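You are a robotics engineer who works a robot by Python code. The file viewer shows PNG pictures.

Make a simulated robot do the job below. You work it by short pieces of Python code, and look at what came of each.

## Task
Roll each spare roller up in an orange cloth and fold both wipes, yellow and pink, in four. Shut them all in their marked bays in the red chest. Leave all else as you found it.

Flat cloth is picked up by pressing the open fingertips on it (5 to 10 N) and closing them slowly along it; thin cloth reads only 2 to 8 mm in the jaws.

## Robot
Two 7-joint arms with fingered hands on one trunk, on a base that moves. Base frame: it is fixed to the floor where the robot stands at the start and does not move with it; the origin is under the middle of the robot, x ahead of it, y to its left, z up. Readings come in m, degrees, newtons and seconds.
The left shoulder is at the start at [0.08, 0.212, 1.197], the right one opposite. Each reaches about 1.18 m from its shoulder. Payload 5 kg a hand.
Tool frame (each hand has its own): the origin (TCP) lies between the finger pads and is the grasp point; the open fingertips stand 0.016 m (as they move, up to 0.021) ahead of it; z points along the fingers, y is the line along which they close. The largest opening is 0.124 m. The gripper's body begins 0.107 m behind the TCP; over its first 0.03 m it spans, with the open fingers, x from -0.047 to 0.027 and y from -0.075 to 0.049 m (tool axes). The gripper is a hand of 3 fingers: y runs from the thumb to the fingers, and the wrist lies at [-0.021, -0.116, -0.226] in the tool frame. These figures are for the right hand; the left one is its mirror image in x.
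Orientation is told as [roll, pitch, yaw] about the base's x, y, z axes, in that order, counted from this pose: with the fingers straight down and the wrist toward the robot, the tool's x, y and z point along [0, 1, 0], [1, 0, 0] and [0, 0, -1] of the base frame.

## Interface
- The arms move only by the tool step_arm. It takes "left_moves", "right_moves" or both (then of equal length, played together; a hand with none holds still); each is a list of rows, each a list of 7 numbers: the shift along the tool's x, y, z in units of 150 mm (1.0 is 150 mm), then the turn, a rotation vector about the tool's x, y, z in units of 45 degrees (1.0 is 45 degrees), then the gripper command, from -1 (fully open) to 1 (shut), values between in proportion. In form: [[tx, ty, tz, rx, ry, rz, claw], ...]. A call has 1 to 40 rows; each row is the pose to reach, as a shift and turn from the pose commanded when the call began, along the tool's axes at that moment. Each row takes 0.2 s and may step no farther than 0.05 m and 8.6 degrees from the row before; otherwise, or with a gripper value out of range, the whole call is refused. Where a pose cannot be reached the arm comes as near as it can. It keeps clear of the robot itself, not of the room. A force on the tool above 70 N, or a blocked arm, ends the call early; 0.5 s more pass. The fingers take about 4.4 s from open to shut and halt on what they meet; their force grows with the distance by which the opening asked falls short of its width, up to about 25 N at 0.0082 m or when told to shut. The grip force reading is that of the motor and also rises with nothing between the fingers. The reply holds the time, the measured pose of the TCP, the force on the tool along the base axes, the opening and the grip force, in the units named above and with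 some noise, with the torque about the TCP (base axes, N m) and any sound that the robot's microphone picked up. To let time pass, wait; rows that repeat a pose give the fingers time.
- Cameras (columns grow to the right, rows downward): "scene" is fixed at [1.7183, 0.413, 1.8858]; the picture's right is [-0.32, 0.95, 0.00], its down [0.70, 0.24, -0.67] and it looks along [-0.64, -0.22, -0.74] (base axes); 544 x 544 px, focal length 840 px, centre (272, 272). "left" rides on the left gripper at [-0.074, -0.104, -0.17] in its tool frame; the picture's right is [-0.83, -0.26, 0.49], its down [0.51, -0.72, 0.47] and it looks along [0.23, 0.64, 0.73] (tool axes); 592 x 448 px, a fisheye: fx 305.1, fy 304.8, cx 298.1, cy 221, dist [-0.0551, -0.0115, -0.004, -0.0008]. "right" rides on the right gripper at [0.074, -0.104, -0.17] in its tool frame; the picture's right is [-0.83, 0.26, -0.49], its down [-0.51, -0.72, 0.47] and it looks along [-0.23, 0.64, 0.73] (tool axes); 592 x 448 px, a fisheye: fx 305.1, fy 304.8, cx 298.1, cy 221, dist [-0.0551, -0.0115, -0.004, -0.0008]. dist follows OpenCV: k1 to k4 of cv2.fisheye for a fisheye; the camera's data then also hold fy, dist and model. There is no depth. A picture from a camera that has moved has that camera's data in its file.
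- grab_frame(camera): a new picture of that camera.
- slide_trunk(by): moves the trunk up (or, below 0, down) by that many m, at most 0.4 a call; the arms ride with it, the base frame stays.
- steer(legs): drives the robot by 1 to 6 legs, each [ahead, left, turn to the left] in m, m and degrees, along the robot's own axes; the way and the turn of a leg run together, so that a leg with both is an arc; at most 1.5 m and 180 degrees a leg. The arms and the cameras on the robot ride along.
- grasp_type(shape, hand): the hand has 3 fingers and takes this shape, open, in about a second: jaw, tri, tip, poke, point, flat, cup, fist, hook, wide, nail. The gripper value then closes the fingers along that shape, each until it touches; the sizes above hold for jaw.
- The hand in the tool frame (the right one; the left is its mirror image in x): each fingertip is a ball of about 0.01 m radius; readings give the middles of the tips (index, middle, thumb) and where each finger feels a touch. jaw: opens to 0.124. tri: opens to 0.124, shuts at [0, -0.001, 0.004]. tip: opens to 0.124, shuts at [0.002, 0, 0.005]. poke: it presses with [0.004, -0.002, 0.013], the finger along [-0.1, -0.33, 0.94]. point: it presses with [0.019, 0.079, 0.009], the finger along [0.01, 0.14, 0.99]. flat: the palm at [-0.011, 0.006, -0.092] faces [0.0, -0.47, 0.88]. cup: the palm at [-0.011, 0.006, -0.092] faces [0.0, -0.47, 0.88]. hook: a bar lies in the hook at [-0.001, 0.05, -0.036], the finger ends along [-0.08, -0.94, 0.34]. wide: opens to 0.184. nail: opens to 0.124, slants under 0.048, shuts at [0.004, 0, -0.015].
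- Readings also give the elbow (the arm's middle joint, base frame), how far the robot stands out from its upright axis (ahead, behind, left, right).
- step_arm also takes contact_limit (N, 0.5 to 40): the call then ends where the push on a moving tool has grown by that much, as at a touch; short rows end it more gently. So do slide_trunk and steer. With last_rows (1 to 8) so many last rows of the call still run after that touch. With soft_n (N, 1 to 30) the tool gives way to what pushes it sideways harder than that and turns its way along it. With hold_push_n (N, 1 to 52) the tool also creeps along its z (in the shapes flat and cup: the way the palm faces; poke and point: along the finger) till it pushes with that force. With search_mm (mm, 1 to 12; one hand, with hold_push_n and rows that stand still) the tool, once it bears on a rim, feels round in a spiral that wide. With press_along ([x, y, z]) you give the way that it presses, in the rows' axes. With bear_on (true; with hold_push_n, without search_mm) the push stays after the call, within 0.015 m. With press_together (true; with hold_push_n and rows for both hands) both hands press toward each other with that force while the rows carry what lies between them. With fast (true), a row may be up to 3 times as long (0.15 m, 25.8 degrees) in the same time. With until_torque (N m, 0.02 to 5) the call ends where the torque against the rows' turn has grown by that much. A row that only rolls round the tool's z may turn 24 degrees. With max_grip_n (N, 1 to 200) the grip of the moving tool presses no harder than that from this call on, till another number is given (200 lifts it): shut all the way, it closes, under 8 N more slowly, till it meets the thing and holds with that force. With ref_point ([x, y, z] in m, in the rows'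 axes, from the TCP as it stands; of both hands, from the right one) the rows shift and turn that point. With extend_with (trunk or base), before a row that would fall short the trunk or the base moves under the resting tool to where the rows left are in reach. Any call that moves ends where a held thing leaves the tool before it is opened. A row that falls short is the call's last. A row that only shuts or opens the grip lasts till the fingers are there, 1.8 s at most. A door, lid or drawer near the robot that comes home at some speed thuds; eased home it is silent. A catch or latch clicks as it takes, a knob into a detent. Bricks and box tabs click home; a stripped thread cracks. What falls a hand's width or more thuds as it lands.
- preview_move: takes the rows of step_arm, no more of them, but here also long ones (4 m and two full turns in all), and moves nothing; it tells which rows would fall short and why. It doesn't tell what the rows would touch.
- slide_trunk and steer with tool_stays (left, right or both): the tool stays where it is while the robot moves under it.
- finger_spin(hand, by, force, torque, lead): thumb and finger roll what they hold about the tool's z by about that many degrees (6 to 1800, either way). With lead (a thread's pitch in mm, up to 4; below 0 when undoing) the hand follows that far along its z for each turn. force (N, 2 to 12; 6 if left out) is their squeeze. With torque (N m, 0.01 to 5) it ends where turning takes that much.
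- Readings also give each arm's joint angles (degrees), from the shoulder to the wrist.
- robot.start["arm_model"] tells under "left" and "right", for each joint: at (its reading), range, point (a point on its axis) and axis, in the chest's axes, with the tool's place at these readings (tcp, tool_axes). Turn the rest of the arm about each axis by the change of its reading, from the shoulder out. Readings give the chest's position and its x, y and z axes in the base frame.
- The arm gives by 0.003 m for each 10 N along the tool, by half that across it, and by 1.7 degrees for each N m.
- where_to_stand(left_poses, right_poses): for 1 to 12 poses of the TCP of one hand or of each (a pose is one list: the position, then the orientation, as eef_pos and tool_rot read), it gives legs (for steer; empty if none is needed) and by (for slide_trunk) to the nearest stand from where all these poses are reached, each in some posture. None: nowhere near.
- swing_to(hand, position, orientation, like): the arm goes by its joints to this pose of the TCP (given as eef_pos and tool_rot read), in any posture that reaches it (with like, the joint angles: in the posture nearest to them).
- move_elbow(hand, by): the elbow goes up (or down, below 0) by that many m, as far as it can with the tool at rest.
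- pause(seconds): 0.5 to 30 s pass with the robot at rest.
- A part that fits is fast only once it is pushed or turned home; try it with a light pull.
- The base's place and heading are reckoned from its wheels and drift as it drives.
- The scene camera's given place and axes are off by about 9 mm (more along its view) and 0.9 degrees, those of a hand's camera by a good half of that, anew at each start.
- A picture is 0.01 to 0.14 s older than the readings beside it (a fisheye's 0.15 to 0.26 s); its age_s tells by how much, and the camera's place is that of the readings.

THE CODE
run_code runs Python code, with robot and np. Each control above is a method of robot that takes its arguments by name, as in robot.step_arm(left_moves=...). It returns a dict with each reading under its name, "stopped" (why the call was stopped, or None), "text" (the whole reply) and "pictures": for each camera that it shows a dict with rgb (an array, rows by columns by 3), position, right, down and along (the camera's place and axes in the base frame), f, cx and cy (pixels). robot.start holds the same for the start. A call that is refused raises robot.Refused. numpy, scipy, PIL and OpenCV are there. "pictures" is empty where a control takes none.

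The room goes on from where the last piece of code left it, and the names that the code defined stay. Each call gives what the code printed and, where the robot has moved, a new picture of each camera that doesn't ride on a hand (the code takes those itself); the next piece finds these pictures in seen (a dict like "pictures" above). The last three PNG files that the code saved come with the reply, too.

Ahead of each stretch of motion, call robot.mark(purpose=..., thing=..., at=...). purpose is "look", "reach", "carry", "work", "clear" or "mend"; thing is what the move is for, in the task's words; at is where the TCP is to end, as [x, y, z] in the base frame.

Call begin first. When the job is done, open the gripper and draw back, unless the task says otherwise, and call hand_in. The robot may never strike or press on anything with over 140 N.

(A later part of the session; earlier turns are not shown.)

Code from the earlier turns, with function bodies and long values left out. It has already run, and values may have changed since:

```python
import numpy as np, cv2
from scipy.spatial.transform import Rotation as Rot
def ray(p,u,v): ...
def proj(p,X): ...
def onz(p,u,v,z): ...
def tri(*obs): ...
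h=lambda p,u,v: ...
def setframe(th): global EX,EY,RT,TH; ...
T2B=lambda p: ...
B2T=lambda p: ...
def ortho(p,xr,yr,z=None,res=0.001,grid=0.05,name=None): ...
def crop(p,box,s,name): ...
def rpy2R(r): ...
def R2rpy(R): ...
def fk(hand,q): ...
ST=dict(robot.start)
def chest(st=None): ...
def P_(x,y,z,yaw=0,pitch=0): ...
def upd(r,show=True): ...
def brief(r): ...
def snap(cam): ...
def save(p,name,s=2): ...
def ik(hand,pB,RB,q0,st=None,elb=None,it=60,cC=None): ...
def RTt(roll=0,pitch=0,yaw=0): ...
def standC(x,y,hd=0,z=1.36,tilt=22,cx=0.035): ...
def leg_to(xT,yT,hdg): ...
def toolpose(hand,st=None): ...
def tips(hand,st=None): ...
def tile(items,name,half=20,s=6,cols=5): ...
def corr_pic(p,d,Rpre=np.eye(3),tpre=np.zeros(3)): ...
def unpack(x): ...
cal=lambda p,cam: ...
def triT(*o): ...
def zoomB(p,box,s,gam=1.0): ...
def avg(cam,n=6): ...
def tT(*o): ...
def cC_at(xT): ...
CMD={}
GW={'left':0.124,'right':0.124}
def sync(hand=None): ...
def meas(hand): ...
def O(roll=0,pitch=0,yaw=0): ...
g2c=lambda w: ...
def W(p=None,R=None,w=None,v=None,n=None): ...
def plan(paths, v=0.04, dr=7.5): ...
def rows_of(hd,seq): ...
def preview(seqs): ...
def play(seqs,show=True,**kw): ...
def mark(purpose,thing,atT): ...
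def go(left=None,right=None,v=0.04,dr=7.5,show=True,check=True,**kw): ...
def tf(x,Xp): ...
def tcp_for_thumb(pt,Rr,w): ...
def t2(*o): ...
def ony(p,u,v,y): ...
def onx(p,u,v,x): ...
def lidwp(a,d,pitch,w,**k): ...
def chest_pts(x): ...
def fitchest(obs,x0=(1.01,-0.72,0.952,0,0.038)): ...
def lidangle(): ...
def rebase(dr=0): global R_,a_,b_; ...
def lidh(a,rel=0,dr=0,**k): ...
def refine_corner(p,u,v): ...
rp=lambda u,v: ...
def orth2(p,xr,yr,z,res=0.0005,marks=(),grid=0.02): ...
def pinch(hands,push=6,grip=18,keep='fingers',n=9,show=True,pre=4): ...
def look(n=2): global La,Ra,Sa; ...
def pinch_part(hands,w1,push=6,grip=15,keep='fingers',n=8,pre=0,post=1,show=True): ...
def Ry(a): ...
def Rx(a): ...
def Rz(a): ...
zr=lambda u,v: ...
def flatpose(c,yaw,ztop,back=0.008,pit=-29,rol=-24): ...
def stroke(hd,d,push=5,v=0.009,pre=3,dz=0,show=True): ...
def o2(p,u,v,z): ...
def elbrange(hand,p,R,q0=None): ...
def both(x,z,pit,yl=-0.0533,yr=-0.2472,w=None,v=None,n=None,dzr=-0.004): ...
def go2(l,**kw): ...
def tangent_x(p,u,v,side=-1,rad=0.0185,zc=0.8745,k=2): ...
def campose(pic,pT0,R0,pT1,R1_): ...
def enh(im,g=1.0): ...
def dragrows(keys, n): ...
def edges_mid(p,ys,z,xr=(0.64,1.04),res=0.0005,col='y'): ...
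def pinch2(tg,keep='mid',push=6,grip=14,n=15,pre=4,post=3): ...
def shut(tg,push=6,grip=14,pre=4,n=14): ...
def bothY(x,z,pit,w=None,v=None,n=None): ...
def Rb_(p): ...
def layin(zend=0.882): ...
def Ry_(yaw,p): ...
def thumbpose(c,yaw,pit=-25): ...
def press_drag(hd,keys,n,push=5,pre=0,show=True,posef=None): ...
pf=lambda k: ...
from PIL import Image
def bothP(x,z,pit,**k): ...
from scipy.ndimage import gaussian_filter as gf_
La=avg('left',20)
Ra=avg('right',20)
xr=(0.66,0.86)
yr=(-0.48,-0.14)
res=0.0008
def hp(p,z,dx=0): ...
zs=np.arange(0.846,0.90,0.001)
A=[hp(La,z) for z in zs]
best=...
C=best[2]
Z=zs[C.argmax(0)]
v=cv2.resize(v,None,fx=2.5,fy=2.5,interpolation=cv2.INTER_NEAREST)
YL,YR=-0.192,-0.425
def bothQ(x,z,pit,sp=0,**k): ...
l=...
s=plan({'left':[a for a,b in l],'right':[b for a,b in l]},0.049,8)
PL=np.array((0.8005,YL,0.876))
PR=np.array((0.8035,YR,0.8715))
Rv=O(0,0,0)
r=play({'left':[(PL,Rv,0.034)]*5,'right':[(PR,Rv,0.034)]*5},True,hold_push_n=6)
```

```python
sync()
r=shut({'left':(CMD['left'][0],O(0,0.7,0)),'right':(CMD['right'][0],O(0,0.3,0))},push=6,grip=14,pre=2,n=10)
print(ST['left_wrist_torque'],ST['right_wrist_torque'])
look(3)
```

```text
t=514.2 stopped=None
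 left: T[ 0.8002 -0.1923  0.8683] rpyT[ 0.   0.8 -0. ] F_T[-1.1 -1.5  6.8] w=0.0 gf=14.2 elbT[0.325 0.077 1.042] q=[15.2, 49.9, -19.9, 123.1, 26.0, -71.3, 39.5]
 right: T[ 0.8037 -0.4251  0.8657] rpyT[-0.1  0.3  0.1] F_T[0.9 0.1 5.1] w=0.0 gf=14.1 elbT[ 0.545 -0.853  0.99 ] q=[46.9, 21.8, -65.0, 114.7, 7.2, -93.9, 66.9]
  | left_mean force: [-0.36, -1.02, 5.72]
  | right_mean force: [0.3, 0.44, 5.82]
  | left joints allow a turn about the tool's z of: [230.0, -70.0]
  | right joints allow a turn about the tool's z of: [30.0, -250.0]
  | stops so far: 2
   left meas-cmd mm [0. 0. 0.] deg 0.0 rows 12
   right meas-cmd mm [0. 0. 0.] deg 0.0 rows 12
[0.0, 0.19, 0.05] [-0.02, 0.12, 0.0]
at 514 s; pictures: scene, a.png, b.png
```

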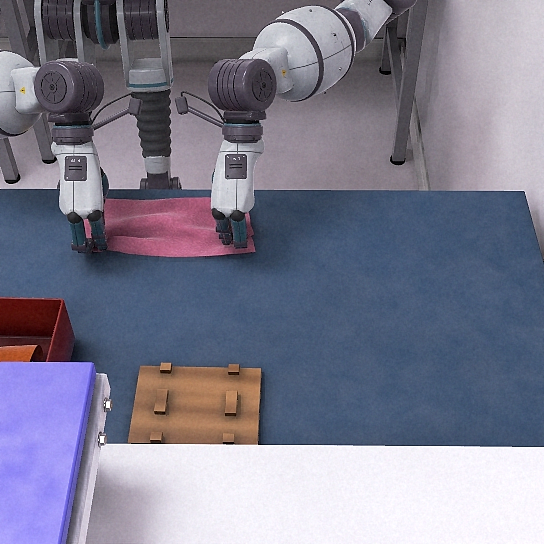

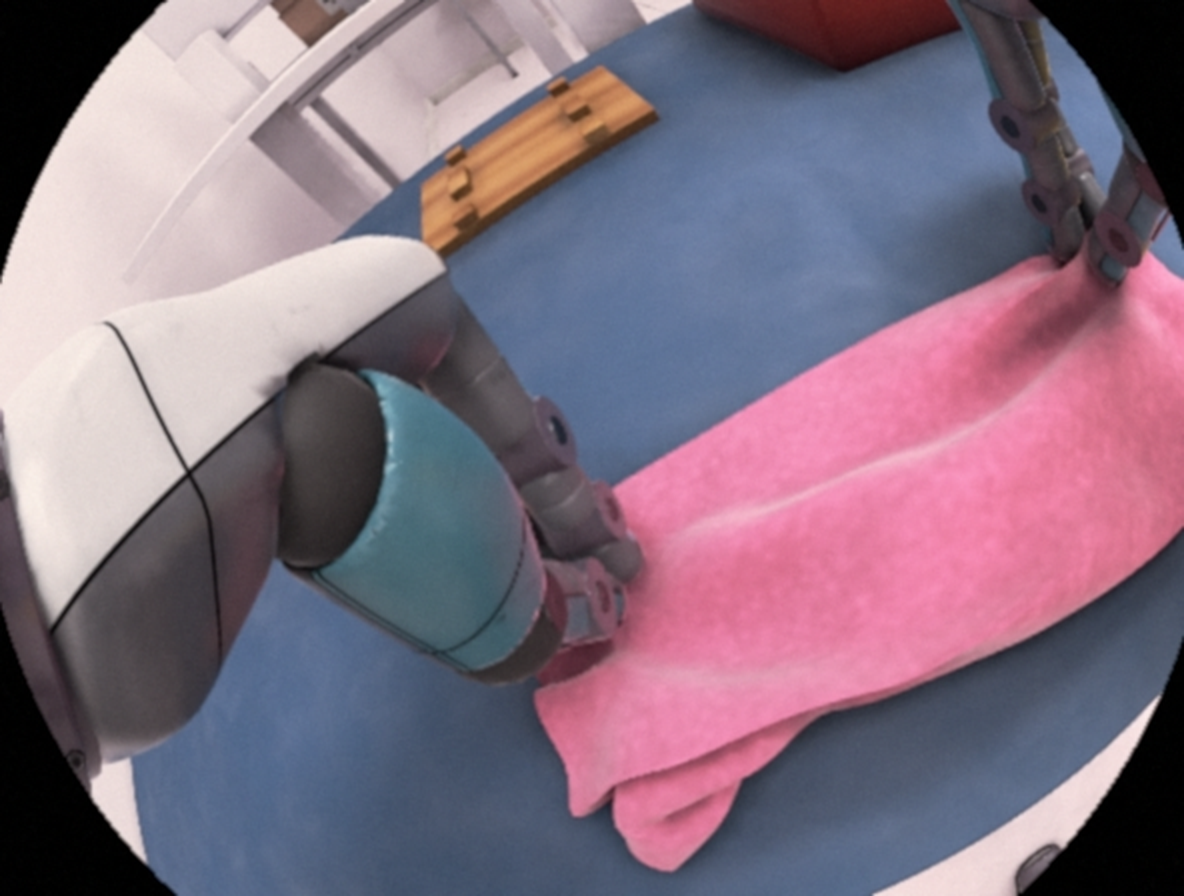

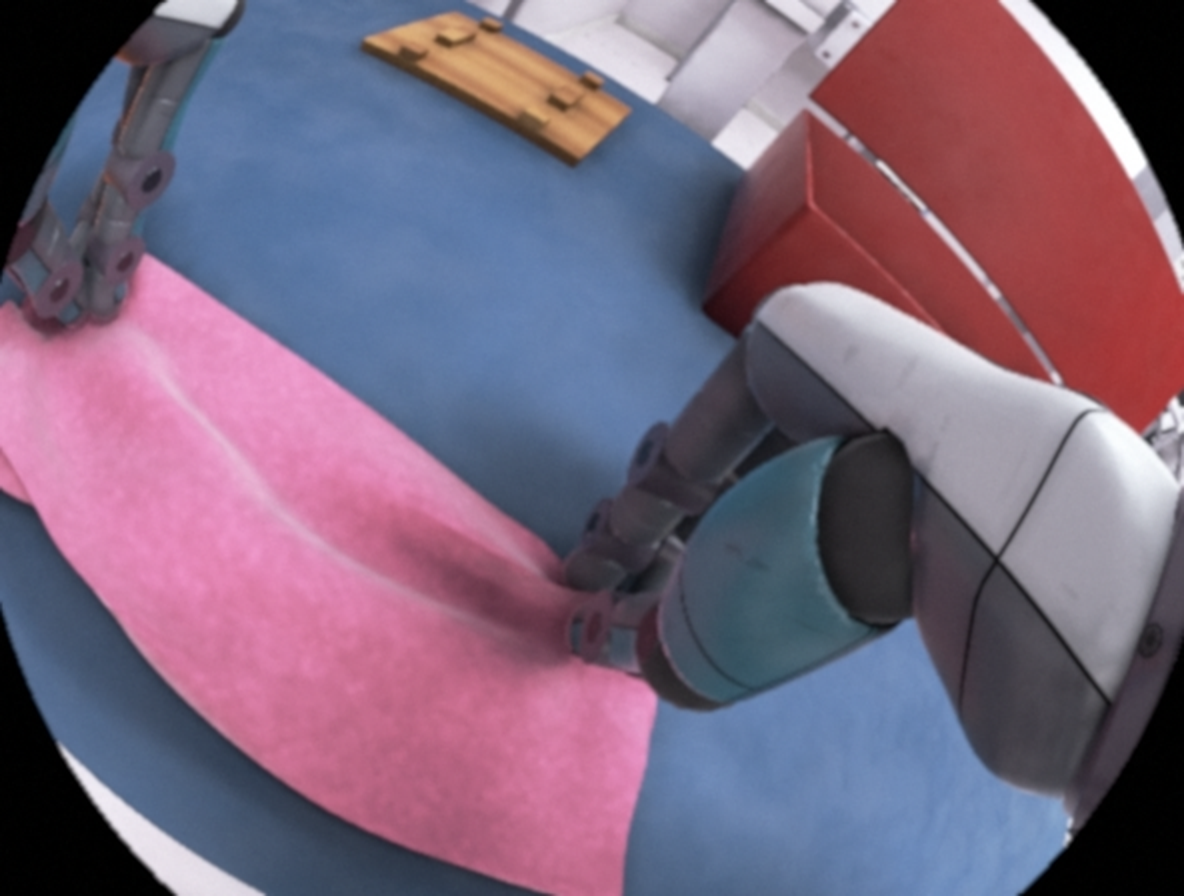

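```python
La=avg('left',8);Ra=avg('right',8);Sa=avg('scene',10)
Image.fromarray(enh(zoomB(La,(230,200,400,400),5))).save('a.png')
Image.fromarray(enh(zoomB(Ra,(0,90,130,220),7))).save('b.png')
Image.fromarray(enh(zoomB(Sa,(190,185,270,270),10))).save('c.png')
print(ST['left_fingertips'],ST['right_fingertips'],r['text'][-900:])
```

```text
[[-0.0088, -0.0015, 0.0048], [0.0152, 0.0005, 0.003], [0.0035, -0.0115, 0.0024]] [[0.0077, 0.0049, 0.0046], [-0.0164, 0.0052, 0.004], [-0.0009, -0.0136, 0.0038]] 1.3, 39.5]
left_elbow: [0.289, 0.1682, 1.0419]
right_eef_pos: [0.8923, -0.1747, 0.8657]
right_tool_rot: [-0.1, 0.3, 16.9]
right_ft_force: [0.8, 0.3, 5.1]
right_mean force: [0.3, 0.44, 5.82]
right_wrist_torque: [-0.02, 0.12, 0.0]
right_grip_width: 0.0
right_gripper_force: 14.1
right_shape: jaw
right_fingertips: [[0.0077, 0.0049, 0.0046], [-0.0164, 0.0052, 0.004], [-0.0009, -0.0136, 0.0038]]
right_joint angles: [46.9, 21.8, -65.0, 114.7, 7.2, -93.9, 66.9]
right_elbow: [0.7679, -0.6591, 0.9901]
left joints allow a turn about the tool's z of: [230.0, -70.0]
right joints allow a turn about the tool's z of: [30.0, -250.0]
trunk travel left (down, up): [-0.54, 0.023]
robot x, y, heading: [0.3822, -0.3978, 16.7]
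stands out: [0.61, 0.26, 0.66, 0.44]
chest position: [0.3851, -0.3988, 1.3615]
chest axes: [[0.9363, 0.2804, -0.2116], [-0.2868, 0.958, 0.0004], [0.2028, 0.0603, 0.9774]]
stops so far: 2
at 514 s; pictures: a.png, b.png, c.png
```

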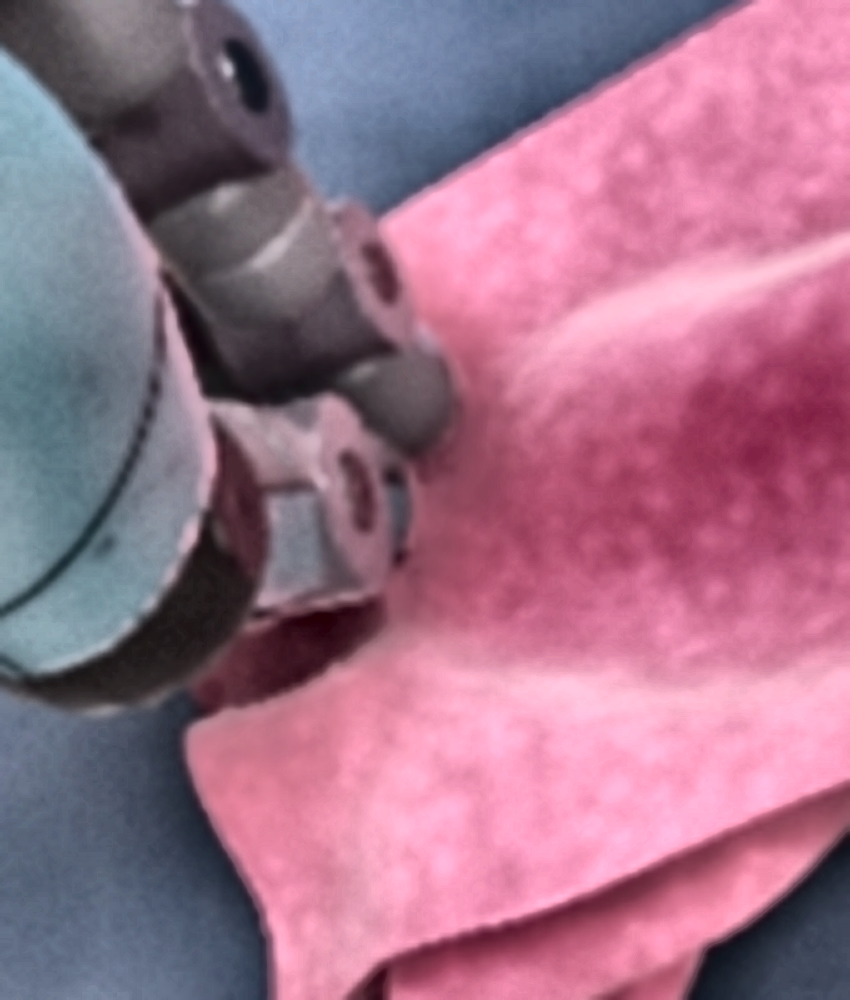

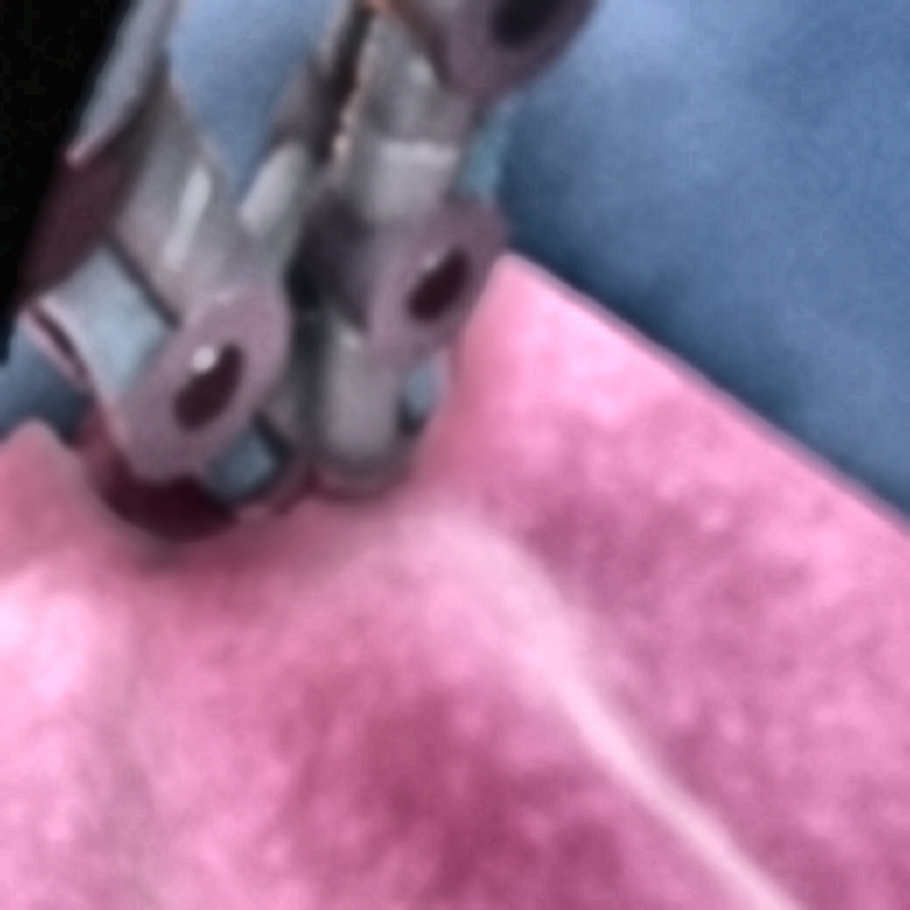

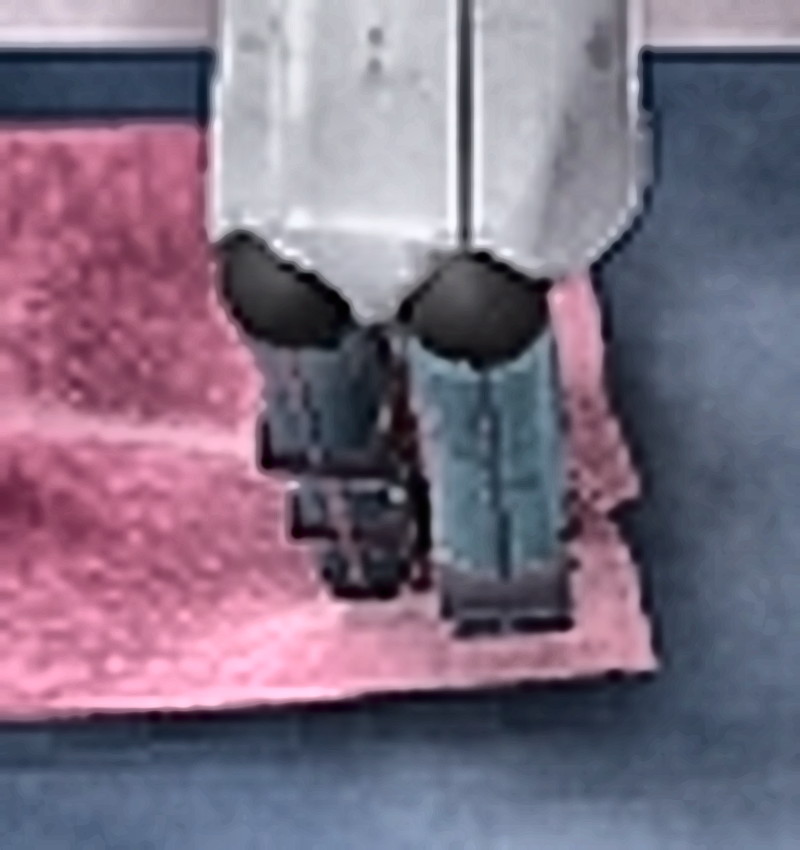

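```python
sync()
pl,Rl=CMD['left'];pr,Rr_=CMD['right']
r=go(left=[W(pl+[0,0,0.012],None,v=0.006),W(pl+[0.0,0,0.028],None,v=0.012)],right=[W(pr+[0,0,0.012],None,v=0.006),W(pr+[0.0,0,0.028],None,v=0.012)],max_grip_n=14)
print(ST['left_fingertips'],ST['right_fingertips'],ST['left_wrist_torque'],ST['right_wrist_torque'])
look(3)
```

```text
t=515.5 stopped=None
 left: T[ 0.8005 -0.1923  0.8938] rpyT[ 0.   0.8 -0. ] F_T[ 0.1 -0.1  0.5] w=0.0 gf=13.8 elbT[0.332 0.083 1.049] q=[16.4, 50.8, -18.9, 125.1, 27.8, -73.9, 39.8]
 right: T[ 0.8037 -0.4249  0.8908] rpyT[-0.1  0.3  0.1] F_T[ 0.4  0.1 -0.4] w=0.0 gf=14.1 elbT[ 0.552 -0.849  0.994] q=[47.8, 21.3, -63.7, 116.7, 8.3, -96.7, 66.1]
  | left joints allow a turn about the tool's z of: [230.0, -60.0]
  | right joints allow a turn about the tool's z of: [30.0, -250.0]
  | stops so far: 2
   left meas-cmd mm [ 0.3  0.  -2.5] deg 0.0 rows 4
   right meas-cmd mm [-0.   0.2 -2.9] deg 0.0 rows 4
[[-0.009, 0.0001, 0.0043], [0.0152, 0.0005, 0.003], [0.0035, -0.0115, 0.0024]] [[0.0077, 0.0049, 0.0046], [-0.0164, 0.0052, 0.004], [-0.0012, -0.0111, 0.0039]] [0.01, 0.06, 0.02] [-0.01, 0.06, 0.0]
at 516 s; pictures: scene, a.png, b.png
```

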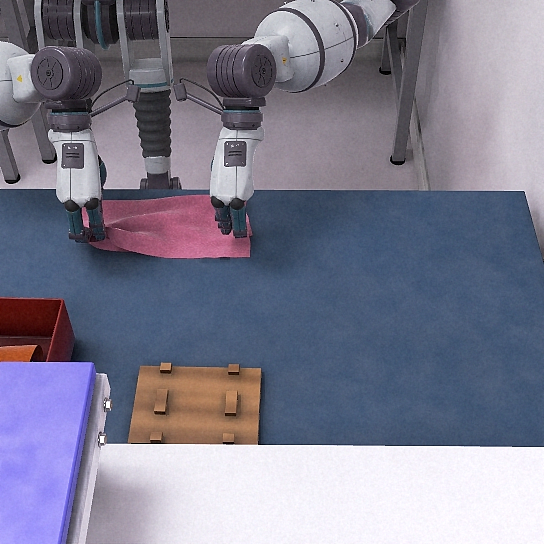

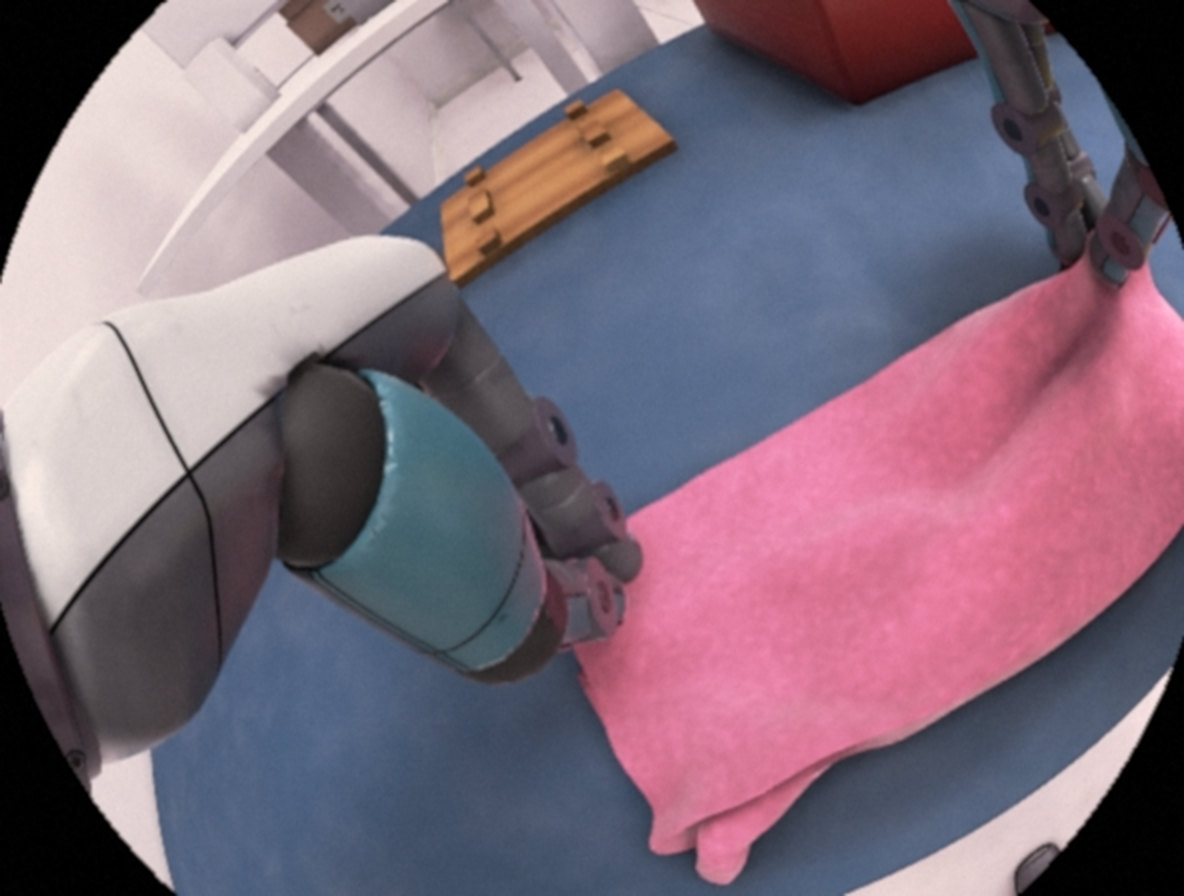

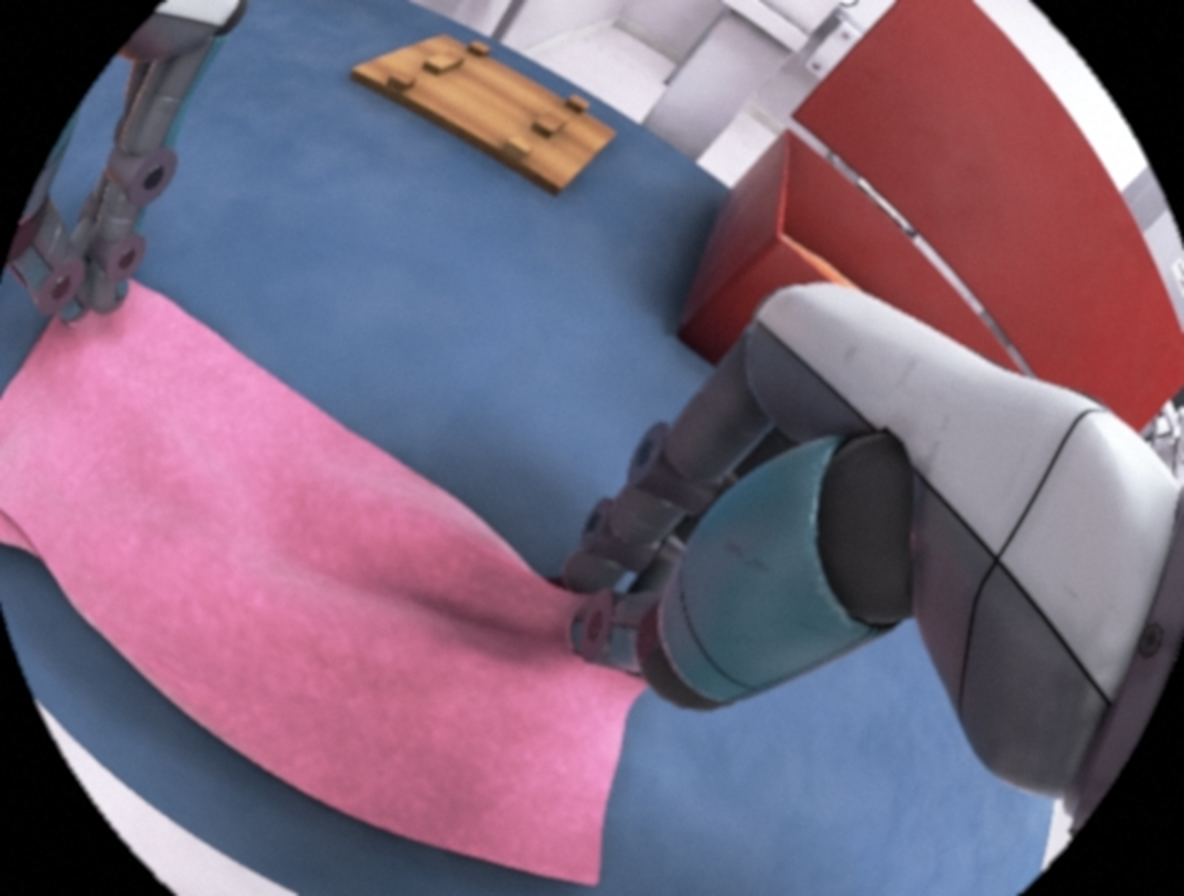

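```python
La=avg('left',8);Ra=avg('right',8);Sa=avg('scene',10)
Image.fromarray(enh(orth2(La,(0.66,0.88),(-0.36,-0.13),0.858,res=0.0003))).save('a.png')
Image.fromarray(enh(orth2(Ra,(0.66,0.88),(-0.36,-0.13),0.853,res=0.0003))).save('b.png')
Image.fromarray(enh(orth2(Sa,(0.66,0.88),(-0.48,-0.13),0.858,res=0.0004))).save('c.png')
```

```text
at 516 s; pictures: a.png, b.png, c.png
```

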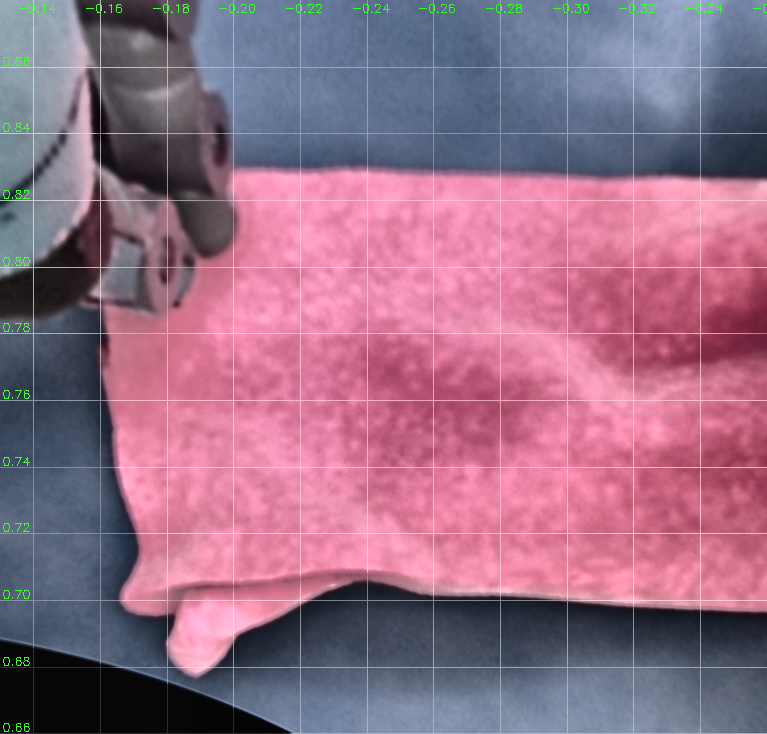

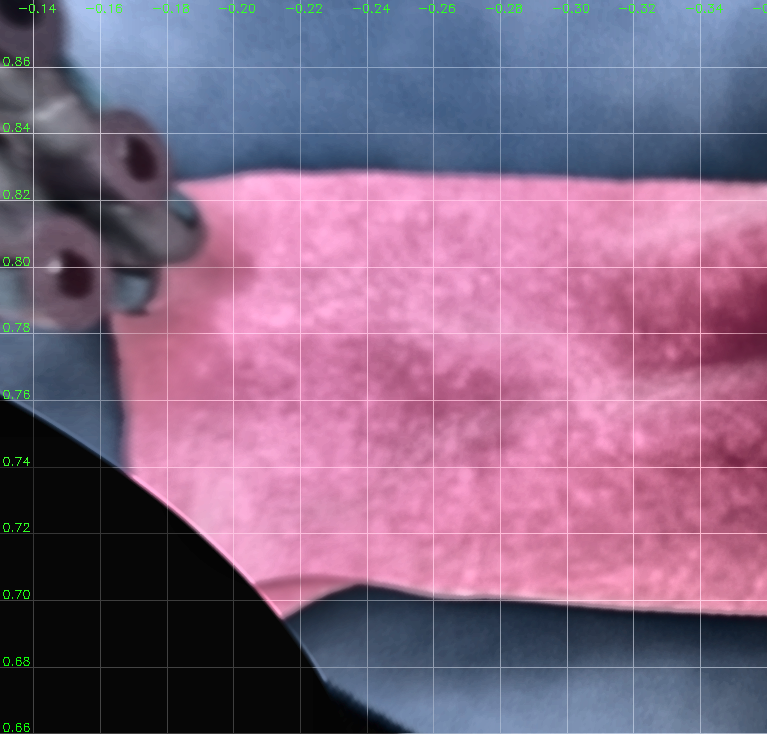

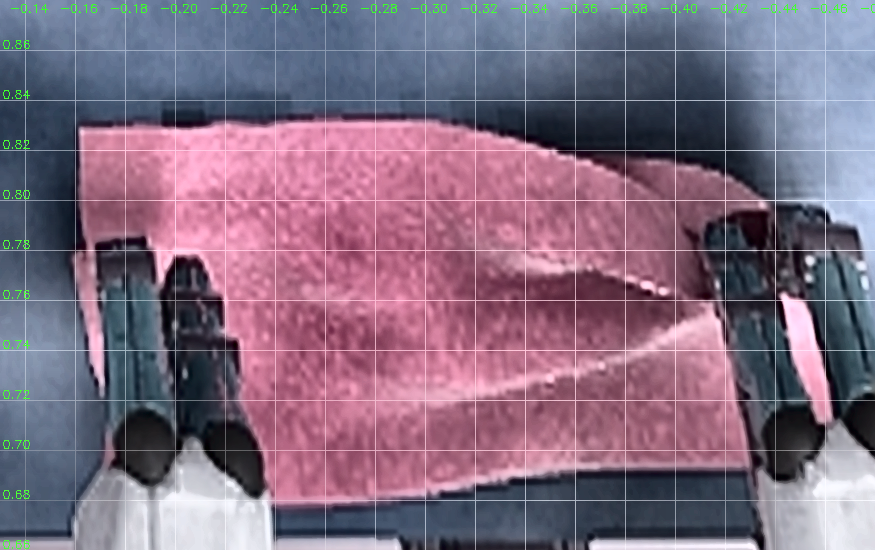

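```python
mark('mend','pink wipe',(0.797,YL,0.87))
PL=np.array((0.797,YL-0.002,0.875));Rv=O(0,2.8,0)
GW['left']=0.004
r=go(left=[W((0.798,YL-0.001,0.887),O(0,2,0),w=0.039,n=6),W(PL,Rv,w=0.039,v=0.006)])
t0=np.array(ST['left_wrist_torque']);f0=np.array(ST['left_ft_force'])
r=play({'left':[(PL,Rv,0.039)]*6},True,hold_push_n=8)
def cop(hd,t0,f0):
    t=RT.T@(np.array(ST[hd+'_wrist_torque'])-t0);f=RT.T@(np.array(ST[hd+'_ft_force'])-f0)
    return np.round(f,1),round((-0.014*f[0]-t[1])/f[2],4),round((t[0]-0.014*f[1])/f[2],4)
print(t0,f0,cop('left',t0,f0),ST['left_fingertips'])
look(2)
```

```text
t=517.7 stopped=None
 left: T[ 0.7975 -0.1935  0.8722] rpyT[-0.1  2.6 -0. ] F_T[-0.1  0.   0.7] w=0.0357 gf=0.0 elbT[0.331 0.078 1.043] q=[16.1, 50.0, -20.0, 123.3, 27.7, -73.6, 39.2]
 right: T[ 0.8038 -0.4251  0.8903] rpyT[-0.1  0.3  0.1] F_T[ 0.5  0.2 -0.3] w=0.0 gf=13.8 elbT[ 0.552 -0.849  0.994] q=[47.8, 21.3, -63.7, 116.6, 8.3, -96.7, 66.1]
  | left joints allow a turn about the tool's z of: [230.0, -60.0]
  | stops so far: 2
   left meas-cmd mm [ 0.5  0.5 -2.8] deg 0.2 rows 9
t=519.6 stopped=None
 left: T[ 0.7979 -0.194   0.8697] rpyT[-0.1  2.  -0.1] F_T[-0.4 -0.3  8.1] w=0.0375 gf=0.1 elbT[0.328 0.077 1.042] q=[15.7, 49.9, -20.0, 123.2, 27.0, -72.7, 39.3]
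 right: T[ 0.8036 -0.4255  0.8907] rpyT[-0.1  0.3  0.1] F_T[ 0.4  0.1 -0.1] w=0.0 gf=13.6 elbT[ 0.552 -0.85   0.995] q=[47.8, 21.4, -63.7, 116.6, 8.4, -96.7, 66.1]
  | left_mean force: [0.31, -0.04, 6.5]
  | right_mean force: [0.37, 0.24, -0.21]
  | left joints allow a turn about the tool's z of: [230.0, -60.0]
  | stops so far: 2
   left meas-cmd mm [0. 0. 0.] deg 0.0 rows 6
[0.   0.02 0.01] [-0.1  0.   0.7] (array([-0.3, -0.3,  7.4]), np.float64(0.0265), np.float64(0.0069)) [[-0.0088, 0.0291, 0.0051], [0.0151, 0.0288, 0.0046], [-0.0003, -0.0298, 0.0041]]
at 520 s; pictures: scene, a.png, b.png
```

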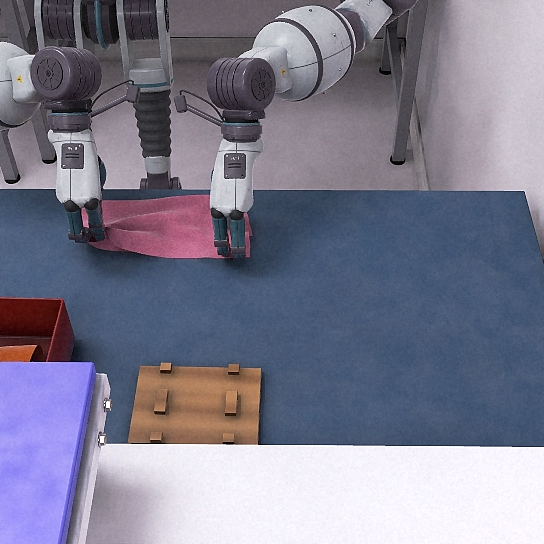

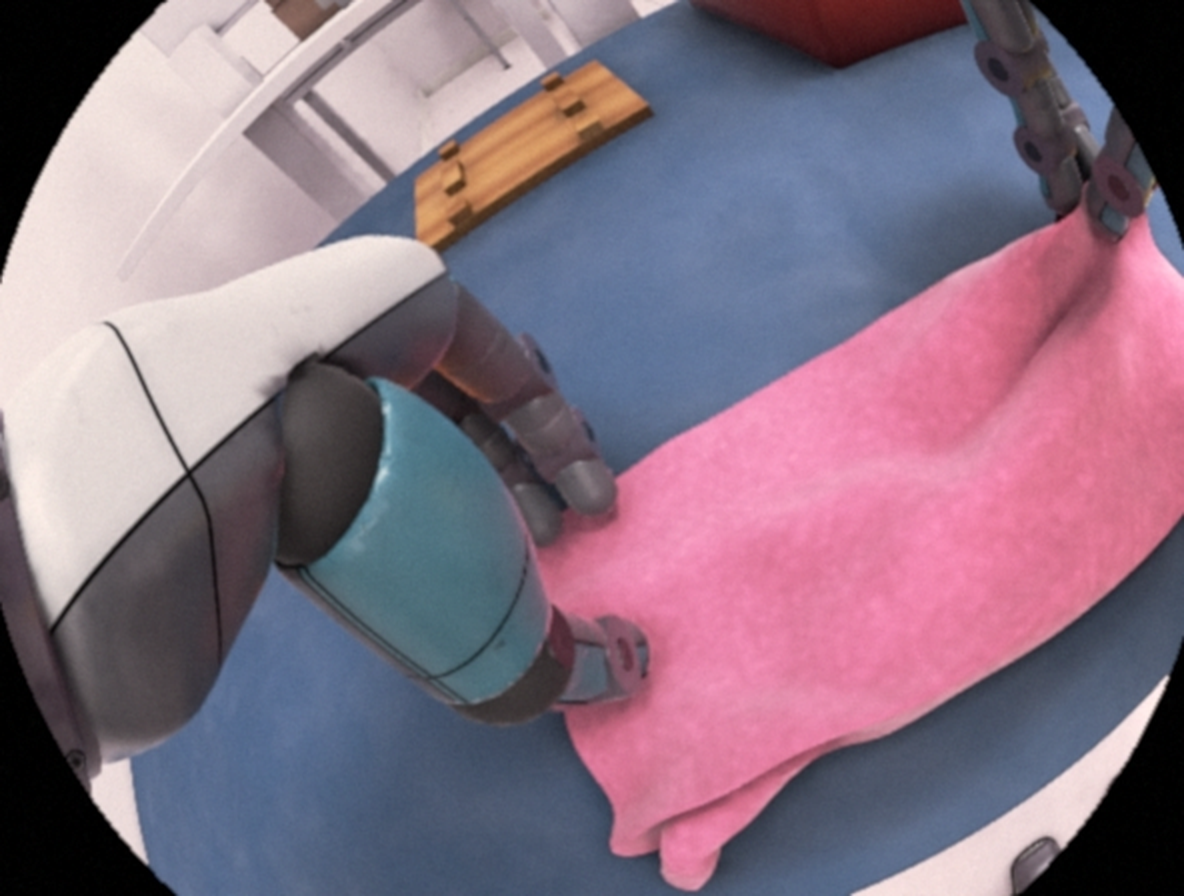

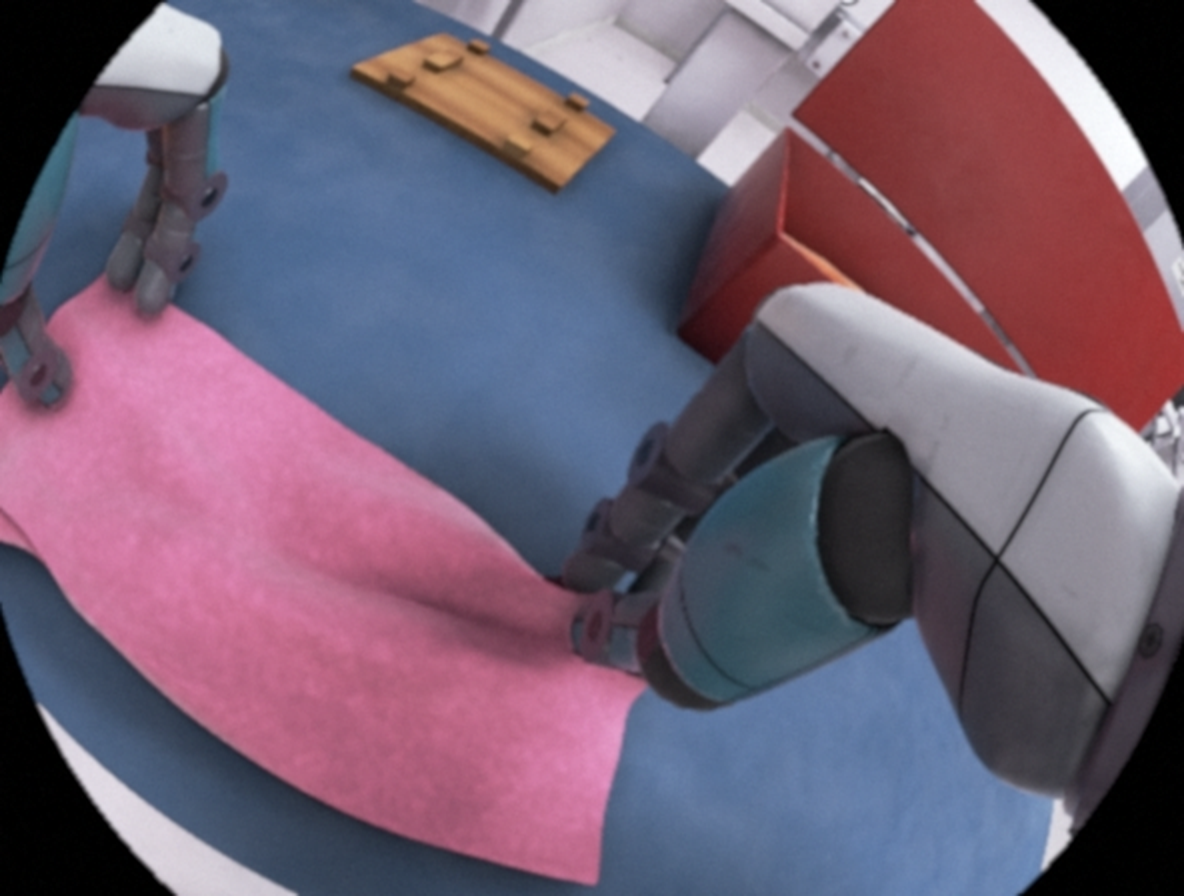

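```python
p=CMD['left'][0].copy()
r=play({'left':[(p,O(0,1.35,0),0.039)]*5},True,hold_push_n=9)
print(cop('left',t0,f0),ST['left_fingertips'])
```

```text
t=520.9 stopped=None
 left: T[ 0.7984 -0.1941  0.8692] rpyT[-0.2  1.4 -0.1] F_T[-0.3  0.6 10.1] w=0.0381 gf=0.1 elbT[0.326 0.076 1.042] q=[15.3, 49.8, -19.9, 123.3, 26.5, -72.0, 39.4]
 right: T[ 0.8035 -0.4254  0.8909] rpyT[-0.1  0.3  0.1] F_T[ 0.3  0.1 -0.2] w=0.0 gf=14.1 elbT[ 0.552 -0.849  0.995] q=[47.8, 21.3, -63.7, 116.6, 8.4, -96.7, 66.1]
  | left_mean force: [-0.63, 0.54, 8.42]
  | right_mean force: [0.35, 0.17, -0.17]
  | left joints allow a turn about the tool's z of: [230.0, -60.0]
  | stops so far: 2
   left meas-cmd mm [0. 0. 0.] deg 0.0 rows 5
(array([-0.2,  0.6,  9.4]), np.float64(0.0244), np.float64(0.0052)) [[-0.009, 0.0285, 0.0048], [0.0151, 0.0288, 0.0046], [-0.0003, -0.0298, 0.0041]]
at 521 s; pictures: scene
```

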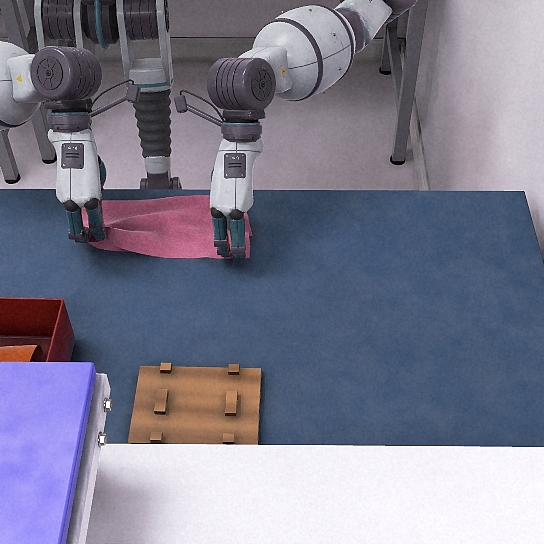

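```python
p=CMD['left'][0].copy();Rn=Ry(-0.9)@CMD['left'][1]
print(np.round(Rot.from_matrix(Rn@O(0,0,0).T).as_euler('xyz',degrees=True),2))
r=play({'left':[(p,Rn,0.039)]*4},True,hold_push_n=9)
print(cop('left',t0,f0),ST['left_fingertips'])
```

```text
[-0.2  0.5 -0.1]
t=522.2 stopped=None
 left: T[ 0.798  -0.1942  0.869 ] rpyT[-0.1  0.7 -0.2] F_T[-0.  -0.4  7.5] w=0.0393 gf=0.1 elbT[0.323 0.077 1.042] q=[14.7, 49.9, -19.7, 123.6, 25.8, -71.2, 39.6]
 right: T[ 0.8037 -0.4256  0.891 ] rpyT[-0.1  0.3  0.1] F_T[ 0.3  0.1 -0.1] w=0.0 gf=13.6 elbT[ 0.552 -0.849  0.995] q=[47.8, 21.4, -63.7, 116.6, 8.3, -96.7, 66.1]
  | left_mean force: [-0.07, -0.34, 8.45]
  | right_mean force: [0.3, 0.21, -0.16]
  | left joints allow a turn about the tool's z of: [230.0, -70.0]
  | stops so far: 2
   left meas-cmd mm [0. 0. 0.] deg 0.0 rows 4
(array([ 0.1, -0.4,  6.8]), np.float64(0.0031), np.float64(0.0015)) [[-0.0091, 0.0298, 0.0046], [0.0163, 0.0294, 0.0052], [-0.0003, -0.0298, 0.0041]]
at 522 s; pictures: scene
```

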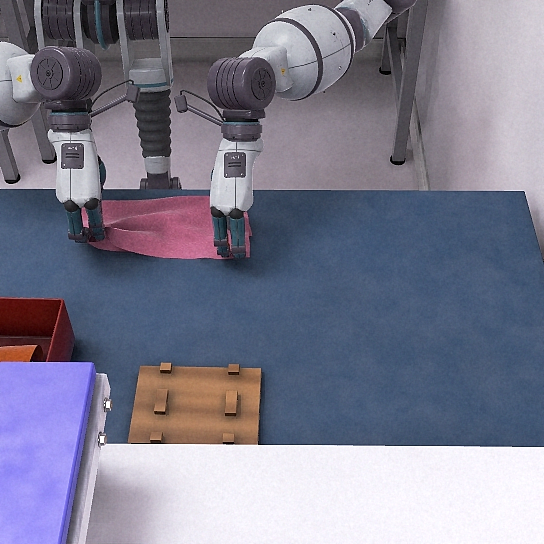

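```python
p,R0=CMD['left']
seq=[(p,Ry(0.7*min(1,(i+1)/7))@R0,0.0) for i in range(11)]
r=play({'left':seq},True,hold_push_n=8,max_grip_n=14)
print(cop('left',t0,f0),ST['left_fingertips'])
look(3)
```

```text
t=525.1 stopped=None
 left: T[ 0.798  -0.1942  0.8694] rpyT[ 0.2  1.7 -0.2] F_T[-0.3 -0.3  7.6] w=0.0 gf=14.1 elbT[0.327 0.077 1.042] q=[15.6, 49.8, -20.1, 123.3, 26.4, -72.6, 39.3]
 right: T[ 0.804  -0.4254  0.891 ] rpyT[-0.1  0.3  0.1] F_T[ 0.4  0.2 -0.1] w=0.0 gf=14.0 elbT[ 0.552 -0.849  0.995] q=[47.8, 21.3, -63.7, 116.6, 8.3, -96.7, 66.1]
  | left_mean force: [-0.08, -0.66, 8.73]
  | right_mean force: [0.27, 0.27, -0.16]
  | left joints allow a turn about the tool's z of: [230.0, -60.0]
  | stops so far: 2
   left meas-cmd mm [0. 0. 0.] deg 0.0 rows 11
(array([-0.2, -0.4,  6.9]), np.float64(-0.0064), np.float64(0.0134)) [[-0.008, 0.0055, 0.0058], [0.0147, 0.0056, 0.0049], [0.0009, -0.0111, 0.0036]]
at 525 s; pictures: scene, a.png, b.png
```

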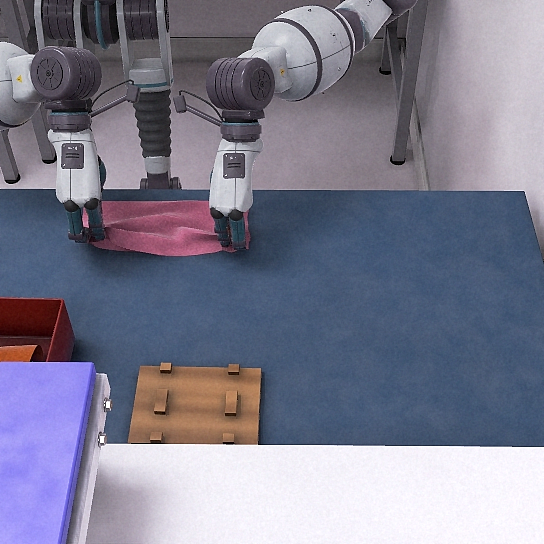

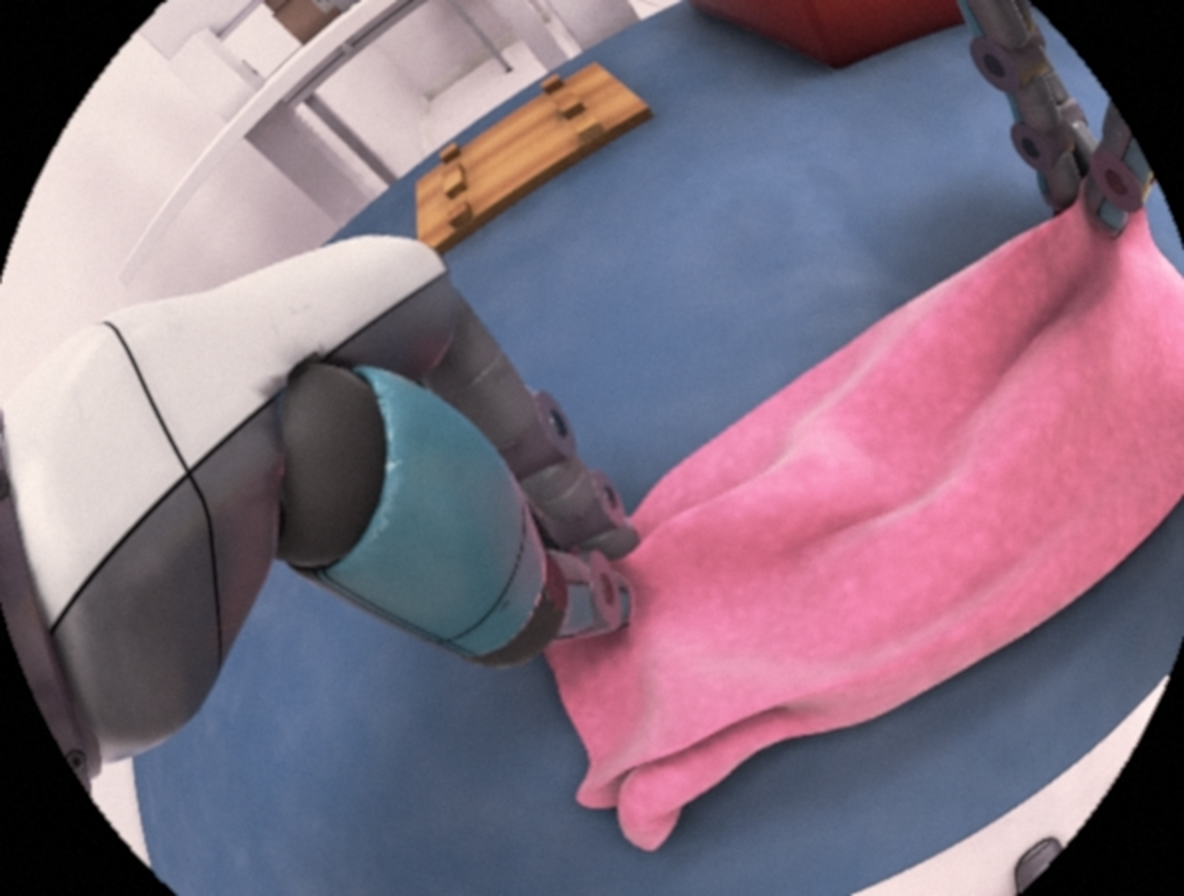

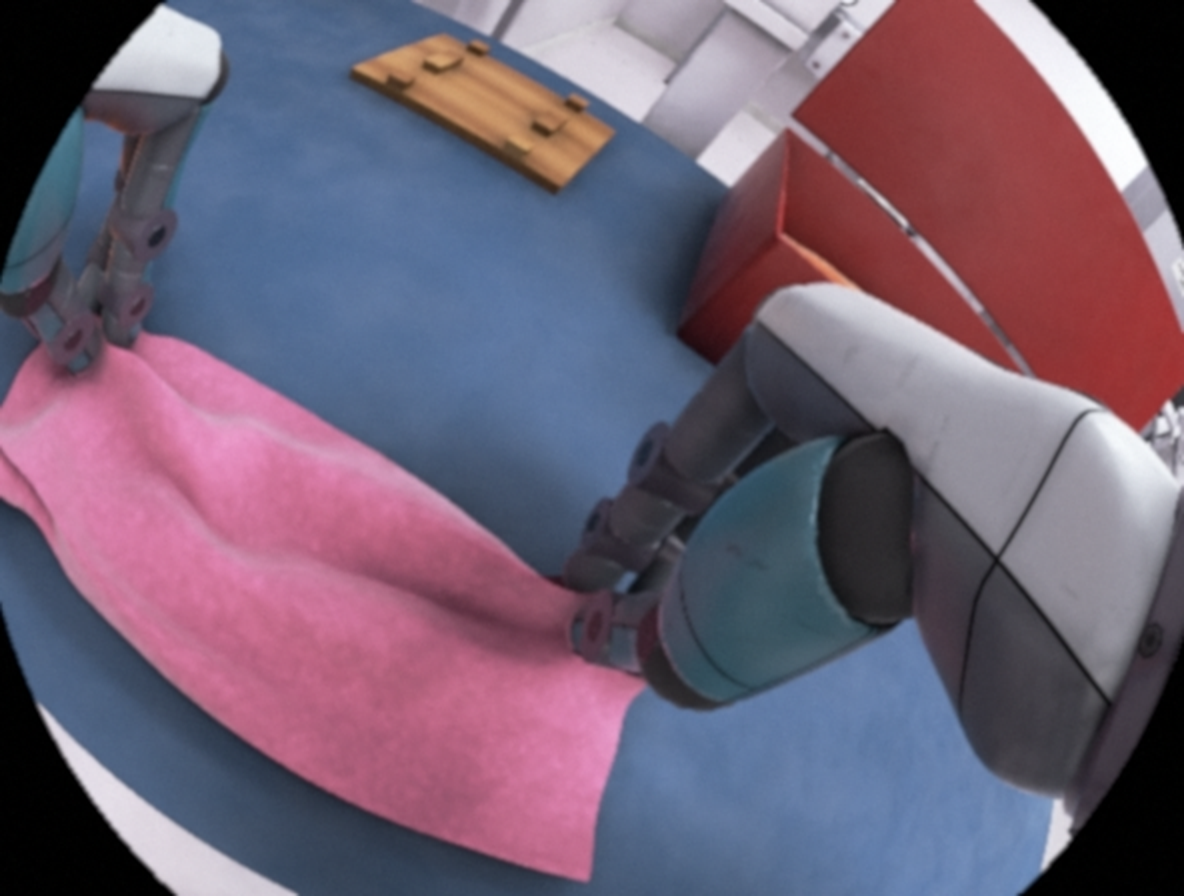

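```python
sync()
YL,YR=-0.193,-0.426
pl=CMD['left'][0];pr=CMD['right'][0]
mark('mend','pink wipe',(0.87,-0.31,1.14))
r=go(left=[W(pl+[0,0,0.012],None,v=0.006),W((0.80,YL,0.905),O(0,0,0),v=0.012),W((0.815,YL,0.99),O(0,-6,0),v=0.02)],
     right=[W(pr+[0,0,0.002],None),W((0.803,YR,0.901),O(0,0,0)),W((0.816,YR,0.986),O(0,-6,0),v=0.02)],max_grip_n=14)
look(2)
```

```text
t=527.4 stopped=None
 left: T[ 0.8142 -0.192   0.9856] rpyT[-0.2 -5.8  0.3] F_T[-0.  -0.5  0.5] w=0.0 gf=14.5 elbT[0.346 0.094 1.068] q=[19.2, 52.8, -14.5, 131.3, 29.3, -77.2, 41.4]
 right: T[ 0.8165 -0.4261  0.9847] rpyT[ 0.2 -5.5  0. ] F_T[ 0.2  0.  -0.9] w=0.0 gf=13.4 elbT[ 0.586 -0.843  1.021] q=[53.0, 20.6, -61.6, 122.6, 8.5, -103.1, 65.3]
  | left joints allow a turn about the tool's z of: [230.0, -50.0]
  | right joints allow a turn about the tool's z of: [20.0, -260.0]
  | stops so far: 2
   left meas-cmd mm [-0.8  1.  -4.4] deg 0.4 rows 9
   right meas-cmd mm [ 0.5 -0.1 -1.3] deg 0.5 rows 9
at 529 s; pictures: scene, a.png, b.png
```

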